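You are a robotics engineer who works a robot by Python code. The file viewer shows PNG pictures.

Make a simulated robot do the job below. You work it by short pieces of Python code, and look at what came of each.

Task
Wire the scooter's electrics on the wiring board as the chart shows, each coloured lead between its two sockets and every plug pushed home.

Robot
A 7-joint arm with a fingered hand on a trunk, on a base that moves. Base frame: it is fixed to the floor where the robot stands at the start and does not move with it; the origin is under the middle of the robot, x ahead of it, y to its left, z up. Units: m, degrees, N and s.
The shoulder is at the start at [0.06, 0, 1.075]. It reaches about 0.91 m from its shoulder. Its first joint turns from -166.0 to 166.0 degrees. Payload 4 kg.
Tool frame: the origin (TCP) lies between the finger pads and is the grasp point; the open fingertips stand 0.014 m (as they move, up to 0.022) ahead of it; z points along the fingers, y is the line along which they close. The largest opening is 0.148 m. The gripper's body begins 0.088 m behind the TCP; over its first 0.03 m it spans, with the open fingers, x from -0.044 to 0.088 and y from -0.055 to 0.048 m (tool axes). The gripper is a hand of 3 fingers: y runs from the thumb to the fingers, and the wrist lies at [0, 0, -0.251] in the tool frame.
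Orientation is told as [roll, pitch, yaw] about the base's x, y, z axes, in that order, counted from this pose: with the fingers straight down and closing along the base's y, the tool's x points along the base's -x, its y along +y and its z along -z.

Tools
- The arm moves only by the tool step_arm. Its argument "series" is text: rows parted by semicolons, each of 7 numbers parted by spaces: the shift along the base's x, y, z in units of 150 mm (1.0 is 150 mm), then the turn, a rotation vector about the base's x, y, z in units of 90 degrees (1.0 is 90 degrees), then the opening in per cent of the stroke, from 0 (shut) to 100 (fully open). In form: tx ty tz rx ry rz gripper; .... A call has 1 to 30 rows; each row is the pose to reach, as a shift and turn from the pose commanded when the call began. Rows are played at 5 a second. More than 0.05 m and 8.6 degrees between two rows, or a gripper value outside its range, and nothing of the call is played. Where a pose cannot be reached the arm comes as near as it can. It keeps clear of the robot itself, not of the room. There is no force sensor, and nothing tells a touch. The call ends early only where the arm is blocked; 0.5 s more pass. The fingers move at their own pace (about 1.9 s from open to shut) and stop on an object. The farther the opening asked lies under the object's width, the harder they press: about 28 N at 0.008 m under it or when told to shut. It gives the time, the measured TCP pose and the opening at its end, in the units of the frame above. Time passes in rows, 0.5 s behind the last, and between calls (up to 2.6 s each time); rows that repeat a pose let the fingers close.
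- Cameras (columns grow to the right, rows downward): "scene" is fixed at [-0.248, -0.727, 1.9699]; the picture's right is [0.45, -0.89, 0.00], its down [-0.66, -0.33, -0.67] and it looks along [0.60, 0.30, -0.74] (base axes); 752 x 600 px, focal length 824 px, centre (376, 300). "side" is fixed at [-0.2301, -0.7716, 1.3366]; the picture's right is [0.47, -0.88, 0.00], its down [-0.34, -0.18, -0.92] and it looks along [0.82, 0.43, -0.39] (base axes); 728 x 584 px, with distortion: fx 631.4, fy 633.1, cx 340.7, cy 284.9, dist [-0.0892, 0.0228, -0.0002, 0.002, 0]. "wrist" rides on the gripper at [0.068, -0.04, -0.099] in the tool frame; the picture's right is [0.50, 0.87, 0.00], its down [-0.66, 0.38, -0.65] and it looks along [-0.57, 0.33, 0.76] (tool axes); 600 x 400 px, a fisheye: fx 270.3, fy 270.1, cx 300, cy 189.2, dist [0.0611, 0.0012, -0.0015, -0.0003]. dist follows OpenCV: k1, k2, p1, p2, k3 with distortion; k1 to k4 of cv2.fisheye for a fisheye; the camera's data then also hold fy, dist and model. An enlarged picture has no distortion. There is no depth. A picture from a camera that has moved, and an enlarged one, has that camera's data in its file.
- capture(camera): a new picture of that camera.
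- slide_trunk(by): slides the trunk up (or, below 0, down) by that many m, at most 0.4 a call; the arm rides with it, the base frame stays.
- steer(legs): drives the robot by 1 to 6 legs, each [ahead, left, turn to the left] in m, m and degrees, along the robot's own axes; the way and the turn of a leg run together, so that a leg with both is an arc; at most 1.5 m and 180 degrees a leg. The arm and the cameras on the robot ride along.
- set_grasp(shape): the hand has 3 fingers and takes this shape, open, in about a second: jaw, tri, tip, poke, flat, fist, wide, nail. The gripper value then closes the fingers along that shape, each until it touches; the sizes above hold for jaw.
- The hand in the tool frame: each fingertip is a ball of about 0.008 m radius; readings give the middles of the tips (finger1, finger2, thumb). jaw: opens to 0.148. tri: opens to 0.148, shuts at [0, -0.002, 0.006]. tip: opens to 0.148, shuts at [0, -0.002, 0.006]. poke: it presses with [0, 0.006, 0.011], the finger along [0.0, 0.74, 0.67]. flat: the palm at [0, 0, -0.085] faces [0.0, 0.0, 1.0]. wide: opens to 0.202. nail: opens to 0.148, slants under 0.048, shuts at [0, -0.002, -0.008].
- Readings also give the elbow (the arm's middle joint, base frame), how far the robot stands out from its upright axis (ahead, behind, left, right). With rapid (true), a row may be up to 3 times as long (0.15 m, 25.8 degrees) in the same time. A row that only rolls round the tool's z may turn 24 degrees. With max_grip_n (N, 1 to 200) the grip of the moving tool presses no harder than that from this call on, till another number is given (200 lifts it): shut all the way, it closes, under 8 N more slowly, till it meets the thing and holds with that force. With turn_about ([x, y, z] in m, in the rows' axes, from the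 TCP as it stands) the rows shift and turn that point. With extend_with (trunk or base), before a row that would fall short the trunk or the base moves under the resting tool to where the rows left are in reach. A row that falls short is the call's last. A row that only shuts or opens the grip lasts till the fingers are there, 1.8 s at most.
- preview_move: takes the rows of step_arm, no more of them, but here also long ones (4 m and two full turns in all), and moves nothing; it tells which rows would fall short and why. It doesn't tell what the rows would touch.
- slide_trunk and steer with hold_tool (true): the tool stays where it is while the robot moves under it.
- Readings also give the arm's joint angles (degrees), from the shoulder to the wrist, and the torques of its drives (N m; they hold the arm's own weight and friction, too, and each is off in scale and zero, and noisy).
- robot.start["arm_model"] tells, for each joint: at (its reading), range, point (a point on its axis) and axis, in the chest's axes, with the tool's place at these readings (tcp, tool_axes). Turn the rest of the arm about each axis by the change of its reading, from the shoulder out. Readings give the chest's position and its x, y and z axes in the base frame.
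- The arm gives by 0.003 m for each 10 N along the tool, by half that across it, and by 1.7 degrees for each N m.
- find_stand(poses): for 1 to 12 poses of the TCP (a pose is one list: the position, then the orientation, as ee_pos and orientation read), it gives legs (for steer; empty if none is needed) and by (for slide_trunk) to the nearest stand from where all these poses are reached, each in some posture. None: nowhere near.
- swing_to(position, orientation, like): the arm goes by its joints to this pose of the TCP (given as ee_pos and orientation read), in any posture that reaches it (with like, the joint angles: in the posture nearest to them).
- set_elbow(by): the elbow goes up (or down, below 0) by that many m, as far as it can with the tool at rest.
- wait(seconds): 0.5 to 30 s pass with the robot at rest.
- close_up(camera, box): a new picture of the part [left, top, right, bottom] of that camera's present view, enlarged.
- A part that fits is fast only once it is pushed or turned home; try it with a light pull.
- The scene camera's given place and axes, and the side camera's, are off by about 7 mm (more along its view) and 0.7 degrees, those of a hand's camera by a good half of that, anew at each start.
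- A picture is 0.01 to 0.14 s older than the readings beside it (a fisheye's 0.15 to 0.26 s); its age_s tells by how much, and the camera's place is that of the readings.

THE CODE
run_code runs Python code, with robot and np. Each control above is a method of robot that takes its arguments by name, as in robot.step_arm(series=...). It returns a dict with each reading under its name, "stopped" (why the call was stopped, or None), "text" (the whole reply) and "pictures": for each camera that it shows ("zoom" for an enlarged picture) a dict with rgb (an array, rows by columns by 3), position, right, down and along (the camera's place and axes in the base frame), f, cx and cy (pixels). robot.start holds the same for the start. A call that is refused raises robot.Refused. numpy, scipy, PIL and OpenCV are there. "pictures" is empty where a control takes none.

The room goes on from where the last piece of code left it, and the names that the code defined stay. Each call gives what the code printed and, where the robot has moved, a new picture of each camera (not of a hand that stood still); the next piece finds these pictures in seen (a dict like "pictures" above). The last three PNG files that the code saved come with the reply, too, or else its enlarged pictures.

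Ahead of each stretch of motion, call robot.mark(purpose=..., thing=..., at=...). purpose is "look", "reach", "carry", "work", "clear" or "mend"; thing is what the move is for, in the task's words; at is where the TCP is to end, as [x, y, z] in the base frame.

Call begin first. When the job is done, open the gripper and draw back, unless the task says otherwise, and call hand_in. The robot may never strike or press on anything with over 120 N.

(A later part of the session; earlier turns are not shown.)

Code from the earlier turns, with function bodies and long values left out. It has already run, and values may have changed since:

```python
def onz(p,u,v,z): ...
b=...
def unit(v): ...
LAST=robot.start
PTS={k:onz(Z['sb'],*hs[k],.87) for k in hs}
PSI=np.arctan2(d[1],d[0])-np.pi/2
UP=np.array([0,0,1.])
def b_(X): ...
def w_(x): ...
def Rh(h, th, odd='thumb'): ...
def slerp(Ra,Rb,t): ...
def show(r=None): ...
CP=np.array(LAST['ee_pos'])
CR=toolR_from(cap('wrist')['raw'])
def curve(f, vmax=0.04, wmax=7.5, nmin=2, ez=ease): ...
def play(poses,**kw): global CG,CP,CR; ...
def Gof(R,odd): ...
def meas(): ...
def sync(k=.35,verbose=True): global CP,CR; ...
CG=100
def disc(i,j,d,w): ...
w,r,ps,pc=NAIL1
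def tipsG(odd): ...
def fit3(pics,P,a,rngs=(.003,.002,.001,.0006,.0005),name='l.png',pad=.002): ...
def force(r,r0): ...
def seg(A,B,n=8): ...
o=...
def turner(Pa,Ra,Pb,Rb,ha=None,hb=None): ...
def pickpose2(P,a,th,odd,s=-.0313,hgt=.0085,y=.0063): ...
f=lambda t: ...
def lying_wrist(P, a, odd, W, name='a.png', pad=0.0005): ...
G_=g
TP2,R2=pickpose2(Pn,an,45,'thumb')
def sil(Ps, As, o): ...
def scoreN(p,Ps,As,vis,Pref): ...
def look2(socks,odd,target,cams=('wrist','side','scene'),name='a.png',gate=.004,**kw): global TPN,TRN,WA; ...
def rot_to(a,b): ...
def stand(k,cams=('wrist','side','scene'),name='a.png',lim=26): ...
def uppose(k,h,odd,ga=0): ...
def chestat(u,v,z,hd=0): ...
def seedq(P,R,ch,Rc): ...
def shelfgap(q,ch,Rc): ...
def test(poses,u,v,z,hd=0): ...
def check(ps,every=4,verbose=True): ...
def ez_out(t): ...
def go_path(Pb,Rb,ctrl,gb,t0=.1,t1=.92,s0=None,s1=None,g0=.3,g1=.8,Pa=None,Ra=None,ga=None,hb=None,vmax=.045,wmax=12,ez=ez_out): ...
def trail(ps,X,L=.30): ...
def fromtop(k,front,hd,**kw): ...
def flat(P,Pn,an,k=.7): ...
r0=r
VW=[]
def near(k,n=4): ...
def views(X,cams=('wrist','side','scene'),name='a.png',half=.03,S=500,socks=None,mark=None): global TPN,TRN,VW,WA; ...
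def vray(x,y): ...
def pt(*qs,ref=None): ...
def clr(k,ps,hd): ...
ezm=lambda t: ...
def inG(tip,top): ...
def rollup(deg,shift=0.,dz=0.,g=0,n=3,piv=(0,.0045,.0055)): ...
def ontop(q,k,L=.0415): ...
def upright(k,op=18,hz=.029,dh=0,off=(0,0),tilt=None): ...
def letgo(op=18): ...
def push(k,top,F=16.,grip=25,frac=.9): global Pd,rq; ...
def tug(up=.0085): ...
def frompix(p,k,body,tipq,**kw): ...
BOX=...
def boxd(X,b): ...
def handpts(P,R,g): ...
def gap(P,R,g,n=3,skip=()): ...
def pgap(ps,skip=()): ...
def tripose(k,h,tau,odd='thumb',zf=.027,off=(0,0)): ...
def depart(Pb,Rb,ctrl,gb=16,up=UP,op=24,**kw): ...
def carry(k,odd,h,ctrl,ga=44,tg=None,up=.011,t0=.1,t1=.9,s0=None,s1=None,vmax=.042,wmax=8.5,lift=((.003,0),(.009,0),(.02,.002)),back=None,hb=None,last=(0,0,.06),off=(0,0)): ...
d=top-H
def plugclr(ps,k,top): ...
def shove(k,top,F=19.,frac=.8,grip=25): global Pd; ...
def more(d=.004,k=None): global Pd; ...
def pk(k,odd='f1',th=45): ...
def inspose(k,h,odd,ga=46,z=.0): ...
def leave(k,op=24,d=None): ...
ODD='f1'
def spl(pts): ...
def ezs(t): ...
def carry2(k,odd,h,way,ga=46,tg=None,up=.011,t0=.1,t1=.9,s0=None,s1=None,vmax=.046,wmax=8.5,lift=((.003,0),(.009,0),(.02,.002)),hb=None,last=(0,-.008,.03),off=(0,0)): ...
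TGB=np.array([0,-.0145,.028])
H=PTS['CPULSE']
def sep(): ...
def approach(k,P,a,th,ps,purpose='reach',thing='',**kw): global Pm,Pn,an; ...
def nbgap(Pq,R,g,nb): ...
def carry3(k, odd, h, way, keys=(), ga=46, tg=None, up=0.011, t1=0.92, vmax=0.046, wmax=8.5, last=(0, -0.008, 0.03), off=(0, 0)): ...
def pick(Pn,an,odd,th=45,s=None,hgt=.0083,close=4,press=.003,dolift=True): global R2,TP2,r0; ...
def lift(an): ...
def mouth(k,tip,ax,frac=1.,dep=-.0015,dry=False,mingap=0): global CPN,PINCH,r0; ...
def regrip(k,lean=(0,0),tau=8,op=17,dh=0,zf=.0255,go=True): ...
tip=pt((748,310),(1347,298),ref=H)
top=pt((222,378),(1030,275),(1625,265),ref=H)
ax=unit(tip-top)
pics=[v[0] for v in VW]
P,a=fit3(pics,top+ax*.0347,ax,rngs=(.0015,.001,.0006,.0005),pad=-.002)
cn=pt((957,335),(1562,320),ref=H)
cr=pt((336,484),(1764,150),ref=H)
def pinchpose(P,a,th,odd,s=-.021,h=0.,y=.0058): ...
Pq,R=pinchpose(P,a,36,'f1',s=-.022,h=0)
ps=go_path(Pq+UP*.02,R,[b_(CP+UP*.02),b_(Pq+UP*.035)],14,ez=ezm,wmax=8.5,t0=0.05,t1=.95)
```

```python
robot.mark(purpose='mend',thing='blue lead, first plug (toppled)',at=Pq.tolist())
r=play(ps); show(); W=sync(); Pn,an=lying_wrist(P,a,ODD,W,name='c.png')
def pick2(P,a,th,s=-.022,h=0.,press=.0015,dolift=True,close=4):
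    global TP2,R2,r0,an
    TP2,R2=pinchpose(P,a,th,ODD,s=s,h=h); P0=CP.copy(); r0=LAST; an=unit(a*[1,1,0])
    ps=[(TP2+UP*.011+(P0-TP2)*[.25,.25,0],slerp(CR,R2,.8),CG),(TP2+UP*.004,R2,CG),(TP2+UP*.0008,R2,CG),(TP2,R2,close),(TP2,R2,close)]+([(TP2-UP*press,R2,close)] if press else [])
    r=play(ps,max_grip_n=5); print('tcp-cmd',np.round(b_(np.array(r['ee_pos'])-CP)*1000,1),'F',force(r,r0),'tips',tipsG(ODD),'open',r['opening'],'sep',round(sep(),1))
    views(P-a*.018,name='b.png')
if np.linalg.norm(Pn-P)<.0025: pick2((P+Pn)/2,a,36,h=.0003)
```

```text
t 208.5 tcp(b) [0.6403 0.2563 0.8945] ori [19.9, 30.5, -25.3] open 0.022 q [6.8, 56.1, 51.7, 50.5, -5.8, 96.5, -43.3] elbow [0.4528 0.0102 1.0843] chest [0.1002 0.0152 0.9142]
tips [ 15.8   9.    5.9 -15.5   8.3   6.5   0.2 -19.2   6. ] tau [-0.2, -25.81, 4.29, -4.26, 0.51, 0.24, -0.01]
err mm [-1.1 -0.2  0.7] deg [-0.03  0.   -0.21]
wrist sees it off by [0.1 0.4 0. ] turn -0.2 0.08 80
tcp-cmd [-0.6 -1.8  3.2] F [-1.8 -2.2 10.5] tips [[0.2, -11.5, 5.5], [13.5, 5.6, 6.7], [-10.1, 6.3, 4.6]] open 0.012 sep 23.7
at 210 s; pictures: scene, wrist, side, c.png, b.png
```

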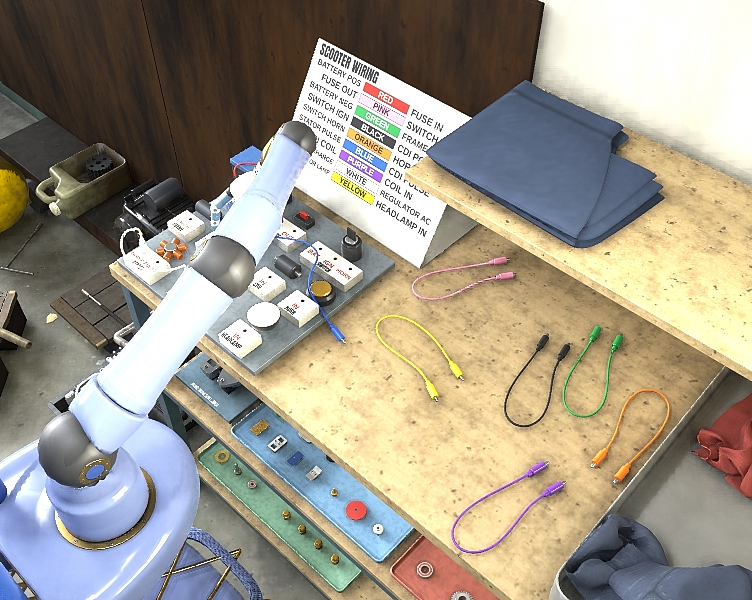

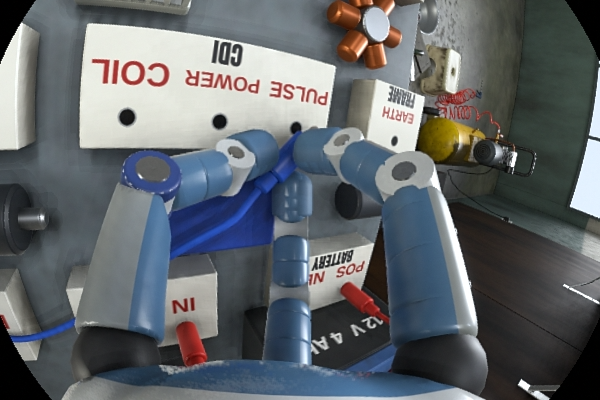

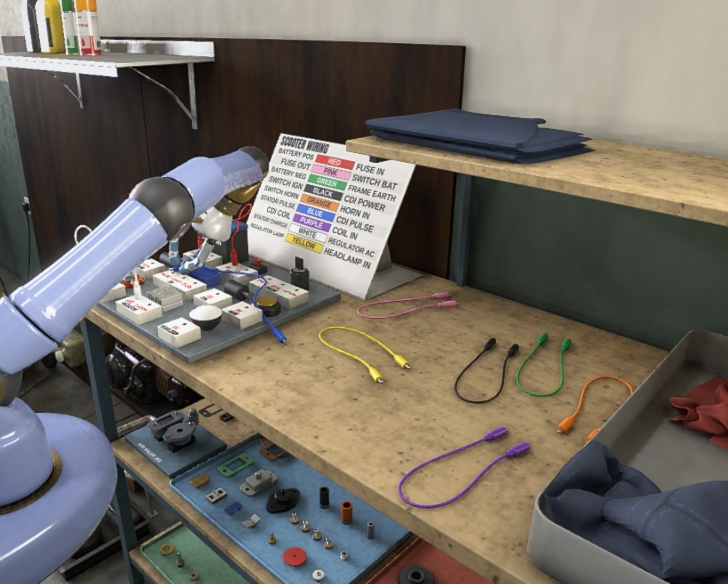

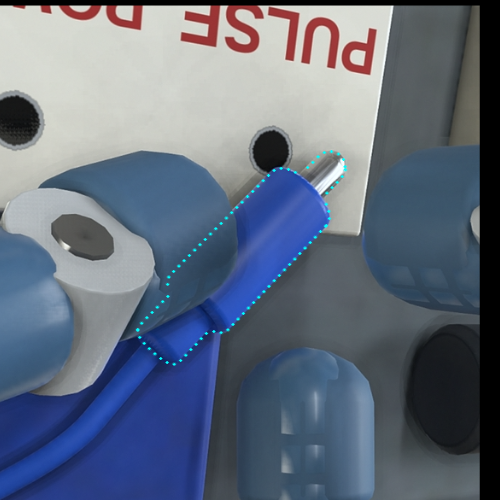

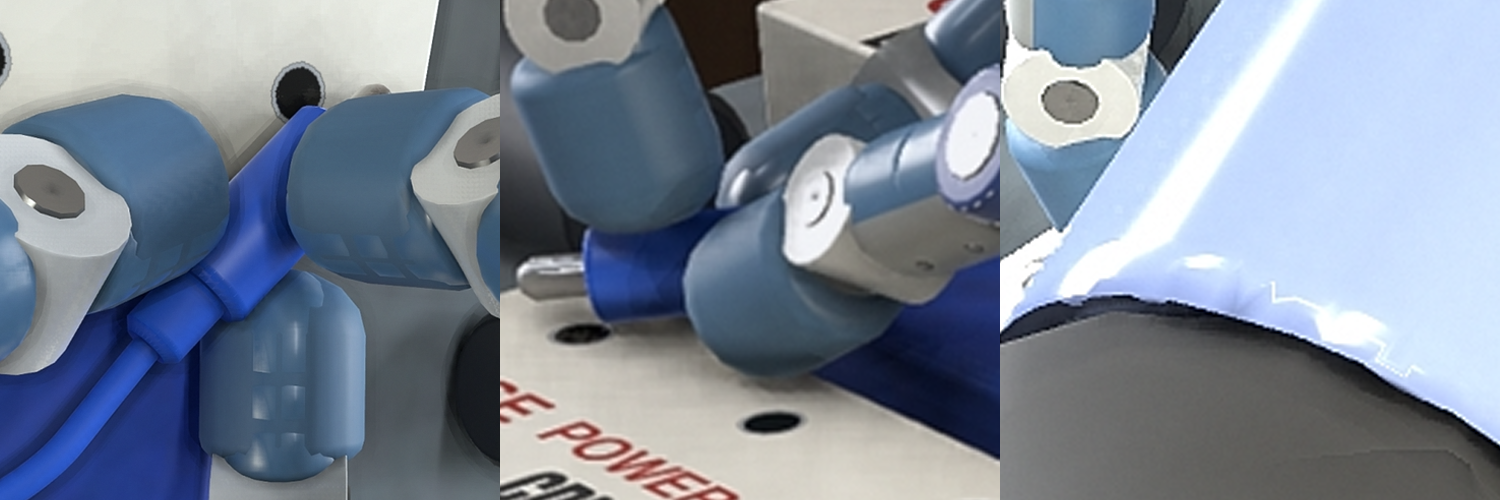

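```python
import inspect
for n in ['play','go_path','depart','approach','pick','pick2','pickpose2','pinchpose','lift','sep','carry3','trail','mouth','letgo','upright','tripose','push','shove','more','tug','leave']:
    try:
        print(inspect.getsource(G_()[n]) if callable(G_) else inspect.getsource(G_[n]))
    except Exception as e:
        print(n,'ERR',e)
```

```text
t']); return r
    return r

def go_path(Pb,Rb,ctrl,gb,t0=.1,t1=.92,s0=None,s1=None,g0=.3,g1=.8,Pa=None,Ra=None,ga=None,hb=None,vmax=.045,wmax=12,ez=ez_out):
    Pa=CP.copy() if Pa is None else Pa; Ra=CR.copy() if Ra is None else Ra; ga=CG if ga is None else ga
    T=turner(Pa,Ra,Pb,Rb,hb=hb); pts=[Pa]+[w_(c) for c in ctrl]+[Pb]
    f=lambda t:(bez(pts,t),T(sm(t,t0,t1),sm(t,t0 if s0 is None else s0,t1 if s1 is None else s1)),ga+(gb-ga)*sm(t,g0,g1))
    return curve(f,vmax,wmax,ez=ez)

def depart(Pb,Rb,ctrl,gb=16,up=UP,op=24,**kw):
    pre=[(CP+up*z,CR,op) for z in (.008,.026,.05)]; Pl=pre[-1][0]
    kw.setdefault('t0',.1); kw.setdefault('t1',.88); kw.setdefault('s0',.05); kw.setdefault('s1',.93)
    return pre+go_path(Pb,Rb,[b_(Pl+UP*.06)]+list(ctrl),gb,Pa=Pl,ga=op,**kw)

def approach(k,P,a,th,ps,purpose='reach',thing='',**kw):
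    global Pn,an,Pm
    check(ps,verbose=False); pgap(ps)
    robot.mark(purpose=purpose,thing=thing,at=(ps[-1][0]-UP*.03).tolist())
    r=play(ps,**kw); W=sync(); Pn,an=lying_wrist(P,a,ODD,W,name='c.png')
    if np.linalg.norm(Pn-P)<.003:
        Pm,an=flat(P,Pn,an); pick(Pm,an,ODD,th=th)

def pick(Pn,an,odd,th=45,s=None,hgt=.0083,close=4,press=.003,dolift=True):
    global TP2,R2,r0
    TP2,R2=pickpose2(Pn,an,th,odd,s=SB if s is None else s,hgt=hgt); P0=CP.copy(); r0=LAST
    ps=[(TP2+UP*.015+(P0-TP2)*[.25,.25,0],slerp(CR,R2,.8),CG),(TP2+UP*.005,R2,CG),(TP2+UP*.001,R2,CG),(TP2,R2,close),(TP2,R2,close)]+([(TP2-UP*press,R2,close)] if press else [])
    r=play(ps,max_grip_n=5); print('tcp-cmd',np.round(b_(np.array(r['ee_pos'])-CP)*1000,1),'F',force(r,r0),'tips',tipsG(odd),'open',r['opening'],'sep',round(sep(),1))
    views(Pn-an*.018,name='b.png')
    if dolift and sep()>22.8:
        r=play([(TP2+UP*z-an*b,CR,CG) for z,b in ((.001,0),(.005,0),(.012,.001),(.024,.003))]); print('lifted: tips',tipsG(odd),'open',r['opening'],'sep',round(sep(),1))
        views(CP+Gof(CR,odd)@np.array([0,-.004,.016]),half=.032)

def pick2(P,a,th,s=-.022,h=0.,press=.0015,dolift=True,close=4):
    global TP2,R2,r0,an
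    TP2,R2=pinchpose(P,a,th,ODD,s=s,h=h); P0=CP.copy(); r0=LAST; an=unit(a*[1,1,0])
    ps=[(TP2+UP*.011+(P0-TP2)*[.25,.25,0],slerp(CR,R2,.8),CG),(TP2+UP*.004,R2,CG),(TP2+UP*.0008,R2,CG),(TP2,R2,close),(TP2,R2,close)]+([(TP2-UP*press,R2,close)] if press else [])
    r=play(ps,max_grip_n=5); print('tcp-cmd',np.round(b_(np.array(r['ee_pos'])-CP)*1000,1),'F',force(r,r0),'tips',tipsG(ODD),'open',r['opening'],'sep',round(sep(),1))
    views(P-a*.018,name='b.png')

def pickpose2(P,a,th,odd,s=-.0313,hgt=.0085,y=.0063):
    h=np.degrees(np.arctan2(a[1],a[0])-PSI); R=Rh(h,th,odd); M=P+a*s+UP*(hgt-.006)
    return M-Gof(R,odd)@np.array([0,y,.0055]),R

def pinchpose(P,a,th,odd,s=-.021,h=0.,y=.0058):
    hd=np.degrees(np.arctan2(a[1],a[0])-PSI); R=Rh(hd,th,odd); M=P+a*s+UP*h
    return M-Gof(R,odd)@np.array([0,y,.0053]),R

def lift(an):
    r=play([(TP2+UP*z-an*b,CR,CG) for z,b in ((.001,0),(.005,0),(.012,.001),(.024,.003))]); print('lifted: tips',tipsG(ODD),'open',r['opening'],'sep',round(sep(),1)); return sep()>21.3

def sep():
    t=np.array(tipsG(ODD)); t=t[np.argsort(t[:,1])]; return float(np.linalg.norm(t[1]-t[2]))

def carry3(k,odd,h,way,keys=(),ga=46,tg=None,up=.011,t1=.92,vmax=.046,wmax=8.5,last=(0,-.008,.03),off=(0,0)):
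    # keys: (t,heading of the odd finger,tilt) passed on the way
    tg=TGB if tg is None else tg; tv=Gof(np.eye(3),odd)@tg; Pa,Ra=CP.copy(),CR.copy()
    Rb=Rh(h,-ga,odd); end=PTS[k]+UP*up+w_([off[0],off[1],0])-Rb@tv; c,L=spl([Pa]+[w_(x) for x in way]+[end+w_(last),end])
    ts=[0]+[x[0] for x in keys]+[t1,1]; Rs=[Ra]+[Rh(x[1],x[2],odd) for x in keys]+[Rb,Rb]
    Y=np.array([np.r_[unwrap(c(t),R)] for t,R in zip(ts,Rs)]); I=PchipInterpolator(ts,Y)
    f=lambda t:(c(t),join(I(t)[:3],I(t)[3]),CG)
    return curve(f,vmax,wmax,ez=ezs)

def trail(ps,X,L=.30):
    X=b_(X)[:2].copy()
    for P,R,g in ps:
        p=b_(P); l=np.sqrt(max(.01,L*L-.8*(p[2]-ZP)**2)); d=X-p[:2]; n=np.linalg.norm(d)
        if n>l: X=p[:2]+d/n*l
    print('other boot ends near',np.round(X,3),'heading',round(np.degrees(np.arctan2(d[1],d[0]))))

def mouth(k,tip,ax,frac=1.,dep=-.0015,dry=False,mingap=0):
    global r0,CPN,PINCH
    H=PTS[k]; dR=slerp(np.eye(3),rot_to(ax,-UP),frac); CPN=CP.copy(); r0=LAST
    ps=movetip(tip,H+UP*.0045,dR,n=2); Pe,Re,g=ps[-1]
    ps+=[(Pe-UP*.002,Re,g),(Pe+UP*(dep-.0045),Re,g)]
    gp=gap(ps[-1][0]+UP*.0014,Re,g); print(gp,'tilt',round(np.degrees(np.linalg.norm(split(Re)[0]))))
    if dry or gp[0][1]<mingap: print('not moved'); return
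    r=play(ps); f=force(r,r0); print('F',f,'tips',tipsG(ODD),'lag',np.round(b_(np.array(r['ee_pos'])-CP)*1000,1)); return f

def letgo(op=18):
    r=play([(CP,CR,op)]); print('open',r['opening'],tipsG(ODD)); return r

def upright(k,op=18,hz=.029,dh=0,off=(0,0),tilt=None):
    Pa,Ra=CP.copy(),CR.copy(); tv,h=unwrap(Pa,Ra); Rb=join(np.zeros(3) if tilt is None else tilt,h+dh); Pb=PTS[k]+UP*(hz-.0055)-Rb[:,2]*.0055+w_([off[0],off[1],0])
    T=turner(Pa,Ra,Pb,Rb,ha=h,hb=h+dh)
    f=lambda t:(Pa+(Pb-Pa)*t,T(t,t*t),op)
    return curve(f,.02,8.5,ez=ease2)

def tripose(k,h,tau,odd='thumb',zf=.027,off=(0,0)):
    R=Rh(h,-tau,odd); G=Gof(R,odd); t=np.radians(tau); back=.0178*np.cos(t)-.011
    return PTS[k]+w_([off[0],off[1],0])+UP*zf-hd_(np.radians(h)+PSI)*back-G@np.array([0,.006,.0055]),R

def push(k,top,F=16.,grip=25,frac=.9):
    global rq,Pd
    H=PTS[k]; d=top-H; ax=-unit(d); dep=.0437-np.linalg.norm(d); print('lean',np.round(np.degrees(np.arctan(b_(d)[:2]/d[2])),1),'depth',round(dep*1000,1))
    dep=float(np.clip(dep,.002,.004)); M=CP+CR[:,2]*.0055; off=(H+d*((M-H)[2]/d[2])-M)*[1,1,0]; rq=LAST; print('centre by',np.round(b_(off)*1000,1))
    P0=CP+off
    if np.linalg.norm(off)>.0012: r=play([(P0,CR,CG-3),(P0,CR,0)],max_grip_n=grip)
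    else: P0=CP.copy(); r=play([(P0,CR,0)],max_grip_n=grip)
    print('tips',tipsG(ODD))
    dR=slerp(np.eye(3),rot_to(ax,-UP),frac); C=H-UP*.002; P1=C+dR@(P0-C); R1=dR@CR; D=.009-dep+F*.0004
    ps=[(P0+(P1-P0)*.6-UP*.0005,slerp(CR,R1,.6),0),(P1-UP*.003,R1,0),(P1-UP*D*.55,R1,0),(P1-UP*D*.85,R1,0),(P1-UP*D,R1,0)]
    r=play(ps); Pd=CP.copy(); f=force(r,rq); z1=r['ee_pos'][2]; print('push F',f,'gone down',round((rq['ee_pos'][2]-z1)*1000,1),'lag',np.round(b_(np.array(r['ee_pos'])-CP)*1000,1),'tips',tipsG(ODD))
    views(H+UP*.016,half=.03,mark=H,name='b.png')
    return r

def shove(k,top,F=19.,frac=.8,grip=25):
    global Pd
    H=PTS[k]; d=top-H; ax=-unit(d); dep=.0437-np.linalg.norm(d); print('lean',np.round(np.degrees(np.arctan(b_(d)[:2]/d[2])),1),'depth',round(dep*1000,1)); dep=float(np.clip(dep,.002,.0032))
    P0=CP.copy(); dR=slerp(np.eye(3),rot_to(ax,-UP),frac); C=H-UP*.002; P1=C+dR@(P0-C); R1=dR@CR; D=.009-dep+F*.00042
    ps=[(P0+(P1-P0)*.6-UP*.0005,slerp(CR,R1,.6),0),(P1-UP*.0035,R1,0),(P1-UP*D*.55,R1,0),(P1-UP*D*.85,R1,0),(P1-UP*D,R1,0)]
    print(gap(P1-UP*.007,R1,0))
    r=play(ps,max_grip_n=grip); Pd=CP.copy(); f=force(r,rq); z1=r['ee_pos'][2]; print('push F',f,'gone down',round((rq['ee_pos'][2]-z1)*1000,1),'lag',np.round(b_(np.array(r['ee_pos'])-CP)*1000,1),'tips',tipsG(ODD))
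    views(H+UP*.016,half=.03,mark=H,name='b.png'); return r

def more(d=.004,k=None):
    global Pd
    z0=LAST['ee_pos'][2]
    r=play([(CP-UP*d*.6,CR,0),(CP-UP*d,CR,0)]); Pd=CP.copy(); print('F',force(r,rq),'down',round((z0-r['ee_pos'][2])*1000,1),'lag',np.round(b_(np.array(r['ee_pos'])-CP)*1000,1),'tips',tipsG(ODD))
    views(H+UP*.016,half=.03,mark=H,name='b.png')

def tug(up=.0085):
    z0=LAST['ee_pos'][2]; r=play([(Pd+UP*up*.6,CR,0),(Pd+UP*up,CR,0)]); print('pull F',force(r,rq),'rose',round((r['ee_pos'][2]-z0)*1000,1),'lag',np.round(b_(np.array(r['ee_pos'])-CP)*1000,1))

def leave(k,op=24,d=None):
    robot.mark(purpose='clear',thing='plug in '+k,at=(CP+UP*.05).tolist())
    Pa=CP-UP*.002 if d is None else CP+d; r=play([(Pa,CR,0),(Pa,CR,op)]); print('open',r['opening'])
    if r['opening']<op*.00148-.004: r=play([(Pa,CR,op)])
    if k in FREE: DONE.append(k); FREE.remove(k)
at 210 s; pictures: none, as the robot has not moved
```

```python
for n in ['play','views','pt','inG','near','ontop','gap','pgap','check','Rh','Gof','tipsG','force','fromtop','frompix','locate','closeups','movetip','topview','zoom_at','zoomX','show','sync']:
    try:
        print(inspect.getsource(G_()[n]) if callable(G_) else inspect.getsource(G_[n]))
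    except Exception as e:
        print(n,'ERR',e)
print(TGB, ODD, CG, b_(CP), LAST['joints'] if 'joints' in LAST else LAST.keys())
```

```text
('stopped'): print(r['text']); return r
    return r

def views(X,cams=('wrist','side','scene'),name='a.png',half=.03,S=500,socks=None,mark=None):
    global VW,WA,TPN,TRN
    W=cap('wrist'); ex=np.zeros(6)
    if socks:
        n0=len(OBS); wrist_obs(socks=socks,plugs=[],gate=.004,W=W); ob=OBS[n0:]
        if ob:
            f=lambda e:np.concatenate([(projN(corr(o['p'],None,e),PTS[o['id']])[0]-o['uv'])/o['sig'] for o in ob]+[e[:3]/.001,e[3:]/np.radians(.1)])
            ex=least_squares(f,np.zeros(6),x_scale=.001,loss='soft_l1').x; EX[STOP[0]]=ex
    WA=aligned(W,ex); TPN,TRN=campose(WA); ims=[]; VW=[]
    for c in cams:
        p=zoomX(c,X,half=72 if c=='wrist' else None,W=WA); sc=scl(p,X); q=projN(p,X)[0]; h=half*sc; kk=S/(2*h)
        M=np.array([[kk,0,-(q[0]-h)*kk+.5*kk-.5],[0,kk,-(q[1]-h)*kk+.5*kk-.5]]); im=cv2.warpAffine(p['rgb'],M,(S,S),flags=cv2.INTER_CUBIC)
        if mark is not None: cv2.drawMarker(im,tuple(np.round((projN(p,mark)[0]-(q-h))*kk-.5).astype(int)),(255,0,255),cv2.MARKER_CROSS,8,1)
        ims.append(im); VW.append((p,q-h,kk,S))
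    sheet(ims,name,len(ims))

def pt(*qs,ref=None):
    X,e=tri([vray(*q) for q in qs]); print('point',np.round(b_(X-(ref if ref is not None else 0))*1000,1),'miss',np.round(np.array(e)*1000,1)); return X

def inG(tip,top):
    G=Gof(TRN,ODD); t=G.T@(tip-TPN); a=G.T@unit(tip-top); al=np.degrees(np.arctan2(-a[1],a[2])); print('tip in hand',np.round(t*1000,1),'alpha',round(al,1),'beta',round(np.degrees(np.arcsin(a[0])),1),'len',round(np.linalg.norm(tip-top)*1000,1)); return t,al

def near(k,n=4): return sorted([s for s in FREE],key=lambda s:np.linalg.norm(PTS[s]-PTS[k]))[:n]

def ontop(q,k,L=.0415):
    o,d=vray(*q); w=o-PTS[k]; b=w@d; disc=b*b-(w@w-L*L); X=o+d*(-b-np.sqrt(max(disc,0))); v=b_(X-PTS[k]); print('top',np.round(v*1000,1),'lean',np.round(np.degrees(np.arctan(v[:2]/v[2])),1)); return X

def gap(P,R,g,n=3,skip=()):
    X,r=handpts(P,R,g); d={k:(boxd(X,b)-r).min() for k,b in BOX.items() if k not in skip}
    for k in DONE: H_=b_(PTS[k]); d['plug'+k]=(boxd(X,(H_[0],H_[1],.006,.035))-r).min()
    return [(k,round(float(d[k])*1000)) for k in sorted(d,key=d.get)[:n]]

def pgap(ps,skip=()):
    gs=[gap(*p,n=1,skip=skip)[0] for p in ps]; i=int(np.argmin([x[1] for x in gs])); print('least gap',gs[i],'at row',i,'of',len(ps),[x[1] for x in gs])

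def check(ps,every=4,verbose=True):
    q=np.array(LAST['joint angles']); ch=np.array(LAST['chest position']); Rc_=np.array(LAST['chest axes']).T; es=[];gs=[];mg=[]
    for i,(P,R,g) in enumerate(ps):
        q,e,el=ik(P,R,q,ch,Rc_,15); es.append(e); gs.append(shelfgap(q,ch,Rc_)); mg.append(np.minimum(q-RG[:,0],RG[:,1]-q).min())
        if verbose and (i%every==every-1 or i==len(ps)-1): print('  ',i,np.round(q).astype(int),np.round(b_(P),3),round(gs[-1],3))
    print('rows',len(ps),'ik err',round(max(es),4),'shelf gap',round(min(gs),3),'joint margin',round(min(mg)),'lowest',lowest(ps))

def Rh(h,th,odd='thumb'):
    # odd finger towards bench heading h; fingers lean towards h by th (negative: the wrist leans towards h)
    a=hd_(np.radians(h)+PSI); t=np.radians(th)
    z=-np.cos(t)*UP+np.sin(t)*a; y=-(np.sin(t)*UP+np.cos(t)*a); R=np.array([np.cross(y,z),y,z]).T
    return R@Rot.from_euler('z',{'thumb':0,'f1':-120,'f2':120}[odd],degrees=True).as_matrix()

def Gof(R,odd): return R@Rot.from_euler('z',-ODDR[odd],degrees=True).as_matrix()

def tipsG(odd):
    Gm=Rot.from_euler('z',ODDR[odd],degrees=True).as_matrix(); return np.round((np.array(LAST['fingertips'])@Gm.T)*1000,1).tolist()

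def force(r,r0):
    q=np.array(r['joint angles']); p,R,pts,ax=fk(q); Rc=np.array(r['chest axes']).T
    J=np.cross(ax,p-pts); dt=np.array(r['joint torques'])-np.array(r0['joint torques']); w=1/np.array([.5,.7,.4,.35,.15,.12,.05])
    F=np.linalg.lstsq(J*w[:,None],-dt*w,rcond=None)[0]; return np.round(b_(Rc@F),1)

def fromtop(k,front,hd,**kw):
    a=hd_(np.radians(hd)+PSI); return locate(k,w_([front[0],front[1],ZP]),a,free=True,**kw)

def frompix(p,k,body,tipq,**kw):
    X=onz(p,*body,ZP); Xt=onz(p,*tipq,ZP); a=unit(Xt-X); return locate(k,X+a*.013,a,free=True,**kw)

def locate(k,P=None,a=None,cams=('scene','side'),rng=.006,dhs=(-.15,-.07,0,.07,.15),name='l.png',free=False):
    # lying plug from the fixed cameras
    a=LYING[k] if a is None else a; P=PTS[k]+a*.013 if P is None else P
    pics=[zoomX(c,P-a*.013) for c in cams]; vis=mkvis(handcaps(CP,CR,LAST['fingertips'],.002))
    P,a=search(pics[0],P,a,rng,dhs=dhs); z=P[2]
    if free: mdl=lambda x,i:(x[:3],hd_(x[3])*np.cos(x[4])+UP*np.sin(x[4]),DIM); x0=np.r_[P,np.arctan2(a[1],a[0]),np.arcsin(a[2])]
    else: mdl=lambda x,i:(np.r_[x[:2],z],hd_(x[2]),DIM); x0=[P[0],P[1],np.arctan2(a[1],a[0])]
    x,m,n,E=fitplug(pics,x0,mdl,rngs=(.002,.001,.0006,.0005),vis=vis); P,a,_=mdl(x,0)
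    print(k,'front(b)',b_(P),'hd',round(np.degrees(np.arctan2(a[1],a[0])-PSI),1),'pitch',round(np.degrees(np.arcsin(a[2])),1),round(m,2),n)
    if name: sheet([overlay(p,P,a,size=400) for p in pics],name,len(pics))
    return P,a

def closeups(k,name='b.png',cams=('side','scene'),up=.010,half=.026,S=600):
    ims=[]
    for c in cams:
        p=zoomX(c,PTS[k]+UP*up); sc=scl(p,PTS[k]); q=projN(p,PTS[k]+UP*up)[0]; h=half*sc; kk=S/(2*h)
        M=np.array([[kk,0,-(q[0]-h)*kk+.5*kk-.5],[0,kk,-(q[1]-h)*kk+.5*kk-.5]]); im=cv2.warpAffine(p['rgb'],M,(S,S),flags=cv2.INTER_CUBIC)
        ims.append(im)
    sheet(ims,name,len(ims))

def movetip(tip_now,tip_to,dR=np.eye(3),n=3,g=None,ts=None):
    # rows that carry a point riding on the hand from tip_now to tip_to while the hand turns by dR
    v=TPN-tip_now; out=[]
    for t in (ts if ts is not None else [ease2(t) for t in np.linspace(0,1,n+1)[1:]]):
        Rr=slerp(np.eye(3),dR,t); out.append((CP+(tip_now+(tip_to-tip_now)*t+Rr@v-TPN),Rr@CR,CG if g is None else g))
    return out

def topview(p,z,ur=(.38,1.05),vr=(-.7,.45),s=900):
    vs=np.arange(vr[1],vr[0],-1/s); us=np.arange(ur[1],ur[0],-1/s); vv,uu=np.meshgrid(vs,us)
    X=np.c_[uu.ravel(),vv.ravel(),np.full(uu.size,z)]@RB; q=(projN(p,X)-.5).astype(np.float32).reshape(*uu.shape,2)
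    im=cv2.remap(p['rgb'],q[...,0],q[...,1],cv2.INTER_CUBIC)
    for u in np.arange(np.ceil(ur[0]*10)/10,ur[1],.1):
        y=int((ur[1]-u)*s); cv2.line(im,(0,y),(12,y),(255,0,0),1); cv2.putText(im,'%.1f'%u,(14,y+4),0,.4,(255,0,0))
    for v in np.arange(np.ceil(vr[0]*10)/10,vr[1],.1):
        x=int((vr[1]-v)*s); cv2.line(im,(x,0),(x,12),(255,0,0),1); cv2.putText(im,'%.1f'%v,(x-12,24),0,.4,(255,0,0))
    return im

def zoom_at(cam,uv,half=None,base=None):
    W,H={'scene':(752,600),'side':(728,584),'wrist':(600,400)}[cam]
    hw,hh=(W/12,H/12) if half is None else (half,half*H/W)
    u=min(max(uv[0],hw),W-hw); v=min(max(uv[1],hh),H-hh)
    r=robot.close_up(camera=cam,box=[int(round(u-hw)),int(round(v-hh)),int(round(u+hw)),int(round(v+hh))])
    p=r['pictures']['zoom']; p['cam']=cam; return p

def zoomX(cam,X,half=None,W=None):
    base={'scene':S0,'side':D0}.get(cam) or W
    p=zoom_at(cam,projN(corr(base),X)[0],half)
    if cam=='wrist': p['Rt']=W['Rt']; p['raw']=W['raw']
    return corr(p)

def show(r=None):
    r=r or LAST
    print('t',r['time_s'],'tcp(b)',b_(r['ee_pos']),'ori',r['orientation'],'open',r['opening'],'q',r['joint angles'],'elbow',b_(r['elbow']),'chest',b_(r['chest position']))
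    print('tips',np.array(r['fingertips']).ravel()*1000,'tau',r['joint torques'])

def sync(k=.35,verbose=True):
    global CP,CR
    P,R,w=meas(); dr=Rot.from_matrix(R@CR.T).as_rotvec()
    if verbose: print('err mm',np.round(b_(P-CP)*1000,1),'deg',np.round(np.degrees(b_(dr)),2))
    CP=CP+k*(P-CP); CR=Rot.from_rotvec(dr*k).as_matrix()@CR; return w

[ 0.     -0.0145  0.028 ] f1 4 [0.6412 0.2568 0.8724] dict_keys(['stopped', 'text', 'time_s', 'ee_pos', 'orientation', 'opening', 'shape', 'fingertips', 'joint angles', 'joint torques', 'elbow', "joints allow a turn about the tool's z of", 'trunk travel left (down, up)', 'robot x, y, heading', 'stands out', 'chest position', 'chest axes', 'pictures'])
at 210 s; pictures: none, as the robot has not moved
```

```python
views(CP+Gof(CR,ODD)@np.array([0,-.004,.012]),half=.04,socks=near('CPULSE'),name='a.png')
print(sep(),tipsG(ODD),an,b_(an))
print({k:v for k,v in LAST.items() if k not in ('pictures','text')})
```

```text
CPULSE 3.2 NO; CPOWER 0.5 ok; EARTH 0.4 ok; CCOIL 0.8 ok; 
23.70358622656074 [[0.2, -11.5, 5.5], [13.5, 5.6, 6.7], [-10.1, 6.3, 4.6]] [-0.4913  0.871  -0.    ] [-0.7117  0.7025  0.    ]
{'stopped': None, 'time_s': 210.4, 'ee_pos': [0.6861, 0.0691, 0.8756], 'orientation': [19.9, 30.7, -25.4], 'opening': 0.012, 'shape': 'jaw', 'fingertips': [[0.0099, 0.0059, 0.0055], [-0.0116, 0.0089, 0.0067], [-0.0004, -0.0119, 0.0046]], 'joint angles': [7.6, 56.7, 51.2, 53.2, -6.0, 93.9, -44.2], 'joint torques': [-0.27, -18.9, 2.24, -2.87, -0.62, -0.77, -0.09], 'elbow': [0.4393, -0.1206, 1.0808], "joints allow a turn about the tool's z of": [240.0, -140.0], 'trunk travel left (down, up)': [-0.35, 0.24], 'robot x, y, heading': [0.0992, -0.0143, -16.0], 'stands out': [0.705, 0.349, 0.33, 0.301], 'chest position': [0.0998, -0.0131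, 0.9143], 'chest axes': [[0.9615, -0.2747, 0.0007], [0.2747, 0.9615, 0.0004], [-0.0007, -0.0002, 1.0]]}
at 210 s; pictures: a.png
```

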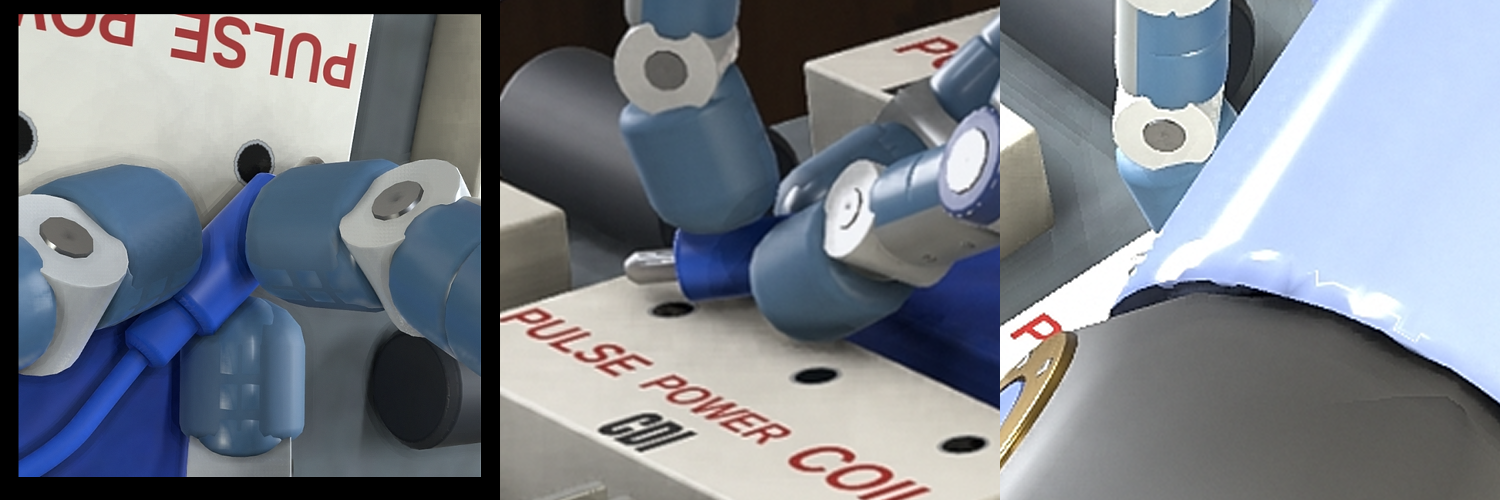

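```python
robot.mark(purpose='mend',thing='blue plug to CDI PULSE',at=(CP+UP*.024).tolist())
ok=lift(an); print(ok)
views(CP+Gof(CR,ODD)@np.array([0,-.004,.016]),half=.036,socks=near('CPULSE'),name='a.png')
```

```text
lifted: tips [[-0.1, -10.0, 3.6], [11.4, 6.0, 5.5], [-12.0, 7.0, 4.5]] open 0.0127 sep 23.4
True
CPULSE 1.9 ok; CPOWER 1.4 ok; EARTH 2.4 ok; CCOIL 0.7 ok;
at 212 s; pictures: scene, wrist, side, a.png
```

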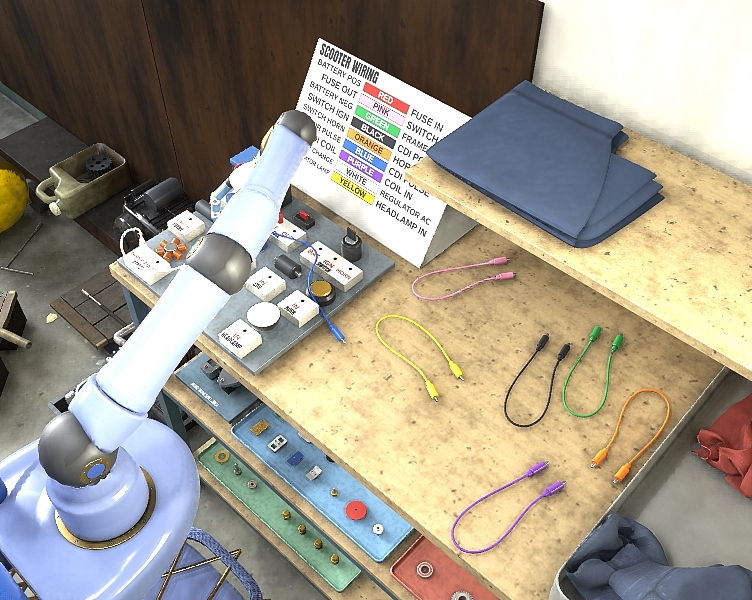

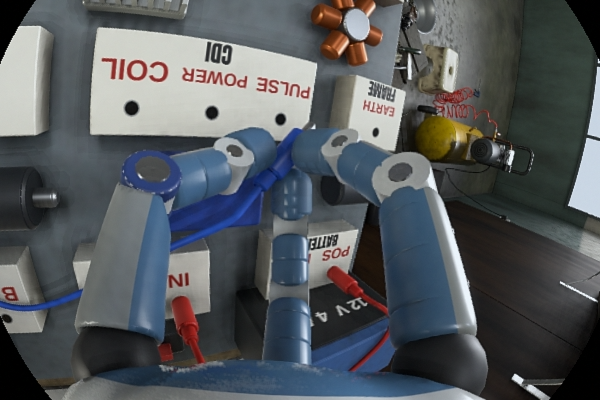

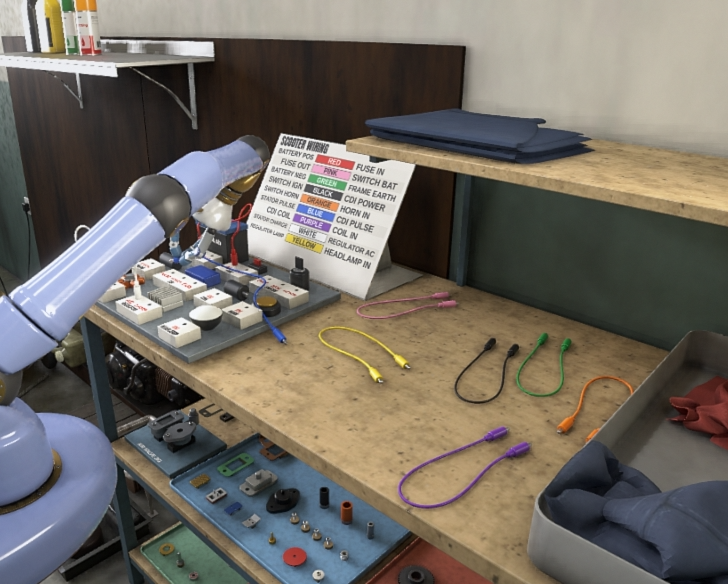

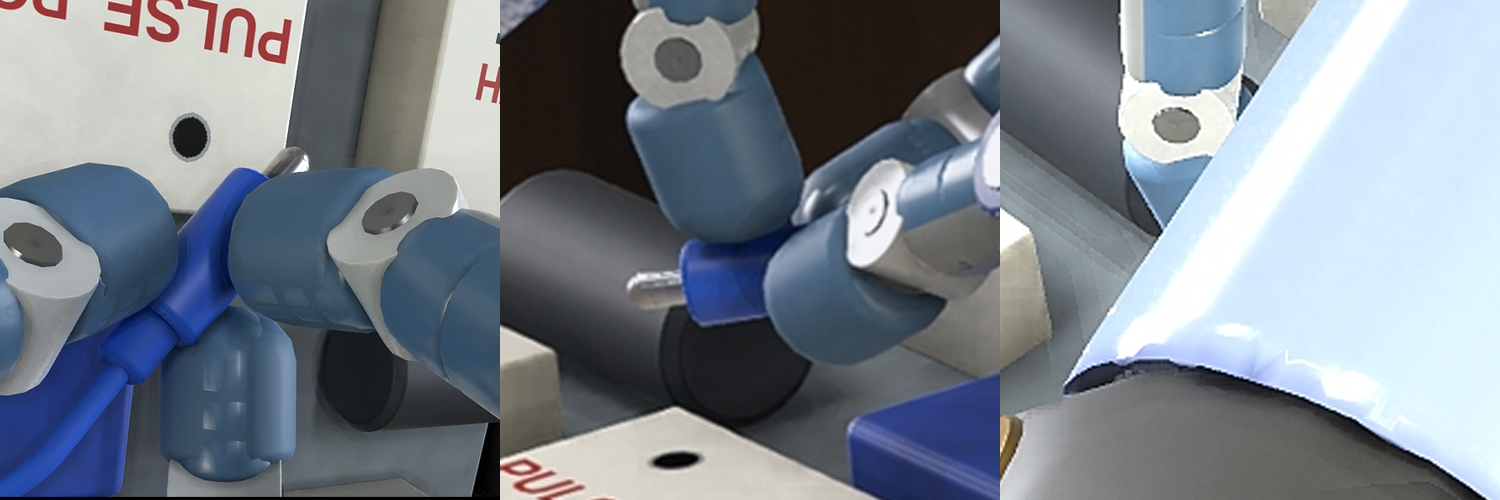

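```python
tip=pt((0,303,152),(1,127,290),ref=H)
o,d=vray(0,117,357); w=o-tip; b=w@d; disc=b*b-(w@w-.0437**2); print(disc)
for sg in (-1,1):
    top=o+d*(-b+sg*np.sqrt(max(disc,0))); print(b_(top-H)*1000); inG(tip,top)
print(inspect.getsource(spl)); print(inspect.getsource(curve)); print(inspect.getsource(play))
print(BOX)
```

```text
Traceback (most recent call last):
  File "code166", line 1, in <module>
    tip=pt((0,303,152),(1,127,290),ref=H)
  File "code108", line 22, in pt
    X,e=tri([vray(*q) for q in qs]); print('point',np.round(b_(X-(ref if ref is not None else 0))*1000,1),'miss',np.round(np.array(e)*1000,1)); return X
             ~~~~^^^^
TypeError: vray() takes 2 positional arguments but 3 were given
at 212 s; pictures: none, as the robot has not moved
```

```python
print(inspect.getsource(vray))
tip=pt((0,(303,152)),(1,(127,290)),ref=H)
o,d=vray(0,(117,357)); w=o-tip; b=w@d; disc=b*b-(w@w-.0437**2); print(disc)
for sg in (-1,1):
    top=o+d*(-b+sg*np.sqrt(max(disc,0))); print(b_(top-H)*1000); inG(tip,top)
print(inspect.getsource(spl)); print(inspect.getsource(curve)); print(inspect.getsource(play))
print(BOX)
```

```text
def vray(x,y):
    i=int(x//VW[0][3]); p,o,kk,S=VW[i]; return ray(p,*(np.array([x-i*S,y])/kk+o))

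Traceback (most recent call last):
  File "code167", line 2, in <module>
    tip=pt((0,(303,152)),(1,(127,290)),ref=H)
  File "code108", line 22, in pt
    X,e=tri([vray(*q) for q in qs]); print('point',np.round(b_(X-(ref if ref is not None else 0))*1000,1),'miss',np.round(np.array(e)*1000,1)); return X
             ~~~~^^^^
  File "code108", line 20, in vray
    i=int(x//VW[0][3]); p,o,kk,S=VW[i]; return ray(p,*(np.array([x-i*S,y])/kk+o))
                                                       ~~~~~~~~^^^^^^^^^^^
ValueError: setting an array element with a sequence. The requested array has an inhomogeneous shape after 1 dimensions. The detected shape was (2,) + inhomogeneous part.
at 212 s; pictures: none, as the robot has not moved
```

```python
tip=pt((303,152),(627,290),ref=H)
o,d=vray(117,357); w=o-tip; b=w@d; disc=b*b-(w@w-.0437**2); print(disc)
for sg in (-1,1):
    top=o+d*(-b+sg*np.sqrt(max(disc,0))); print(b_(top-H)*1000); inG(tip,top)
print(BOX)
```

```text
point [-1.   6.4 24.8] miss [0.1 0.1]
0.00019322208039294908
[ 27.4122 -25.0589  35.313 ]
tip in hand [ -2.1 -16.3  27.7] alpha 40.1 beta 2.9 len 43.7
[ 35.0687 -14.0016  10.9819]
tip in hand [ -2.1 -16.3  27.7] alpha 73.1 beta -14.6 len 43.7
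{'bBATT': (0.702, 0.75, 0.272, 0.352, 0), 'bFUSE': (0.702, 0.75, 0.15, 0.23, 0), 'bSW': (0.702, 0.75, -0.003, 0.117, 0), 'bFRAME': (0.585, 0.633, 0.319, 0.375, 0), 'bCDI': (0.585, 0.633, 0.167, 0.287, 0), 'bCOIL': (0.585, 0.633, 0.084, 0.14, 0), 'bHORN': (0.585, 0.633, -0.004, 0.052, 0), 'bSTAT': (0.467, 0.515, 0.277, 0.357, 0), 'bREG': (0.467, 0.515, 0.142, 0.222, 0), 'bHEAD': (0.467, 0.515, 0.019, 0.075, 0), 'battery': (0.756, 0.811, 0.259, 0.365, 0.056), 'lid': (0.7525, 0.813, 0.255, 0.368, 0.064, 0.055), 'keybody': (0.783, 0.057, 0.02, 0.018), 'key': (0.783, 0.057, 0.012, 0.042), 'fuse': (0.773, 0.793, 0.172, 0.208, 0.003), 'horn': (0.668, 0.024, 0.026, 0), 'cdi': (0.643, 0.685, 0.195, 0.258, 0.003), 'coil': (0.653, 0.683, 0.085, 0.14, 0.005), 'tube': (0.653, 0.683, 0.32, 0.375, 0.005), 'fins': (0.525, 0.575, 0.152, 0.212, 0), 'lamp': (0.55, 0.047, 0.031, 0.009), 'board': (0.462, 0.826, -0.021, 0.375, -0.022), 'chart': (0.852, 0.93, -0.06, 0.42, 0.2), 'tray': (0.45, 1.1, -0.9, -0.602, 0.036)}
at 212 s; pictures: none, as the robot has not moved
```

```python
def pitchover(k,tg,h,ga,up=.010,bump=.008,wmax=8.5,off=(0,0)):
    tv=Gof(np.eye(3),ODD)@tg; Pa,Ra=CP.copy(),CR.copy(); Rb=Rh(h,-ga,ODD); ta=Pa+Ra@tv; tb=PTS[k]+UP*up+w_([off[0],off[1],0])
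    T=turner(Pa,Ra,tb-Rb@tv,Rb)
    def f(t):
        R=T(t,t); return (ta+(tb-ta)*t+UP*bump*np.sin(np.pi*t)-R@tv,R,CG)
    return curve(f,.04,wmax,ez=ezs)
tg=np.array([-2.1,-16.3,27.7])/1000
ps=pitchover('CPULSE',tg,135,42); check(ps); pgap(ps)
```

```text
3 [ -1  40  45  64 -21  86 -36] [0.636 0.259 0.912] 0.275
   7 [-17  32  35  80 -45  80 -16] [0.624 0.268 0.908] 0.386
   10 [-27  33  30  85 -58  83  -3] [0.618 0.273 0.899] 0.419
rows 11 ik err 0.0 shelf gap 0.19 joint margin 19 lowest [64, 68, 73, 76, 77, 75, 72, 68, 64, 60, 56]
least gap ('bCDI', 18) at row 10 of 11 [25, 29, 33, 37, 39, 39, 36, 32, 27, 21, 18]
at 212 s; pictures: none, as the robot has not moved
```

```python
robot.mark(purpose='mend',thing='blue plug to CDI PULSE',at=ps[-1][0].tolist())
r=play(ps); print(sep(),tipsG(ODD)); show()
views(H+UP*.022,half=.034,socks=near('CPULSE'),mark=H)
```

```text
24.876092940813674 [[0.8, -9.2, 3.9], [12.7, 5.8, 7.2], [-12.0, 7.0, 4.5]]
t 214.4 tcp(b) [0.6192 0.2731 0.8996] ori [-24.2, -35.3, -23.0] open 0.0116 q [-26.4, 33.0, 31.6, 85.0, -58.5, 83.1, -3.2] elbow [0.3379 0.1262 1.1783] chest [0.1014 0.0149 0.9135]
tips [  7.6   5.3   3.9 -11.4   8.1   7.2  -0.1 -13.9   4.5] tau [0.05, -20.73, 2.26, -4.94, -0.47, 0.43, -0.09]
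CPULSE 1.5 ok; CPOWER 1.5 ok; EARTH 1.5 ok; CCOIL 1.5 ok;
at 215 s; pictures: scene, wrist, side, a.png
```

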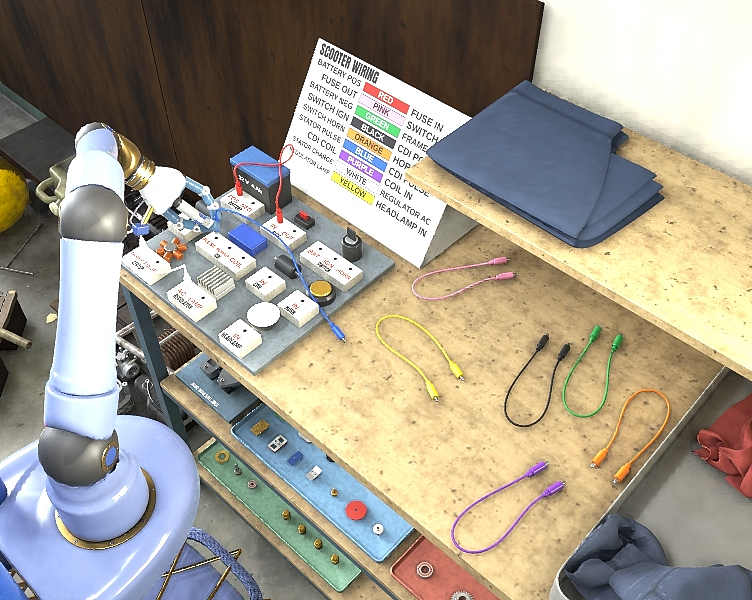

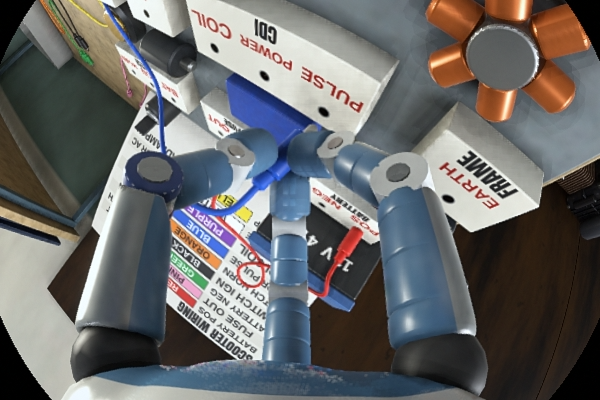

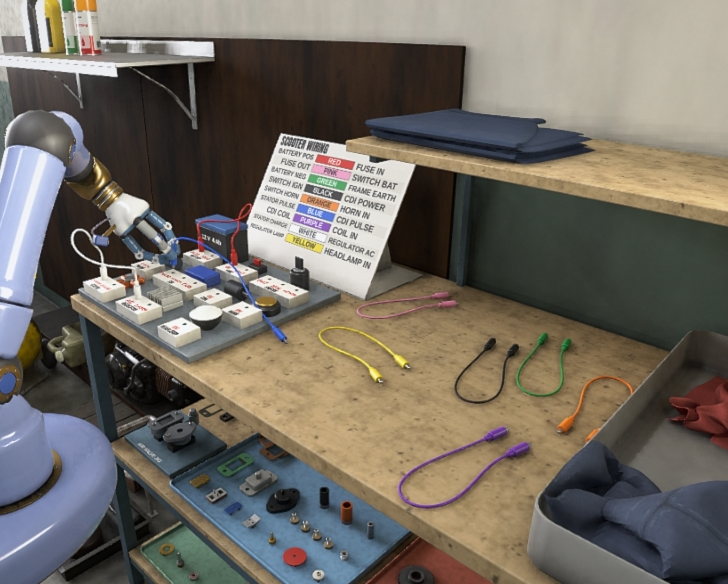

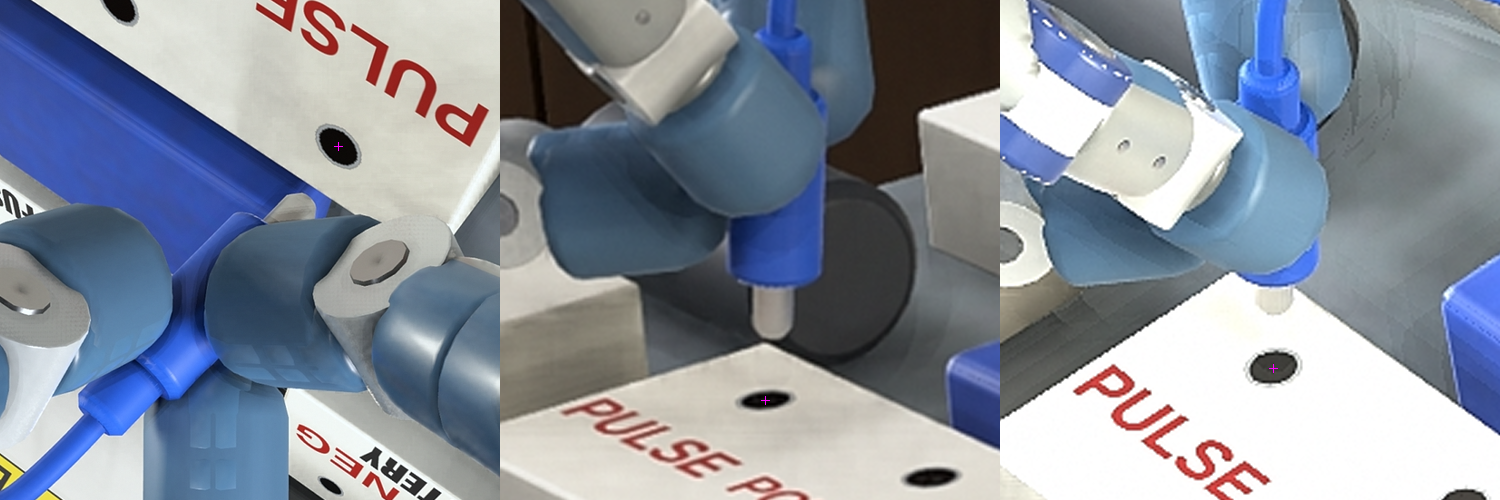

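```python
tip=pt((313,201),(772,339),(1274,314),ref=H); top=pt((100,415),(783,35),(1270,70),ref=H); inG(tip,top)
ax=unit(tip-top); mouth('CPULSE',tip,ax,1.,dry=True)
```

```text
point [2.9 1.5 7.8] miss [0.3 0.  0.3]
point [ 6.9 -2.6 51.6] miss [0.4 0.2 0.2]
tip in hand [  0.8 -16.7  29.7] alpha 49.4 beta 0.2 len 44.3
[('bCDI', 6), ('bFRAME', 12), ('board', 26)] tilt 49
not moved
at 215 s; pictures: none, as the robot has not moved
```

```python
robot.mark(purpose='carry',thing='blue plug into CDI PULSE',at=(CP-UP*.009).tolist())
f=mouth('CPULSE',tip,ax,1.)
views(H+UP*.022,half=.034,socks=near('CPULSE')[1:],mark=H)
```

```text
[('bCDI', 6), ('bFRAME', 12), ('board', 26)] tilt 49
F [0.1 0.4 0.3] tips [[0.8, -9.2, 3.9], [11.6, 6.1, 8.1], [-12.0, 7.0, 4.5]] lag [ 0.5  1.3 -0.7]
CPOWER 1.3 ok; EARTH 9.0 NO; CCOIL 1.2 ok;
at 216 s; pictures: scene, wrist, side, a.png
```

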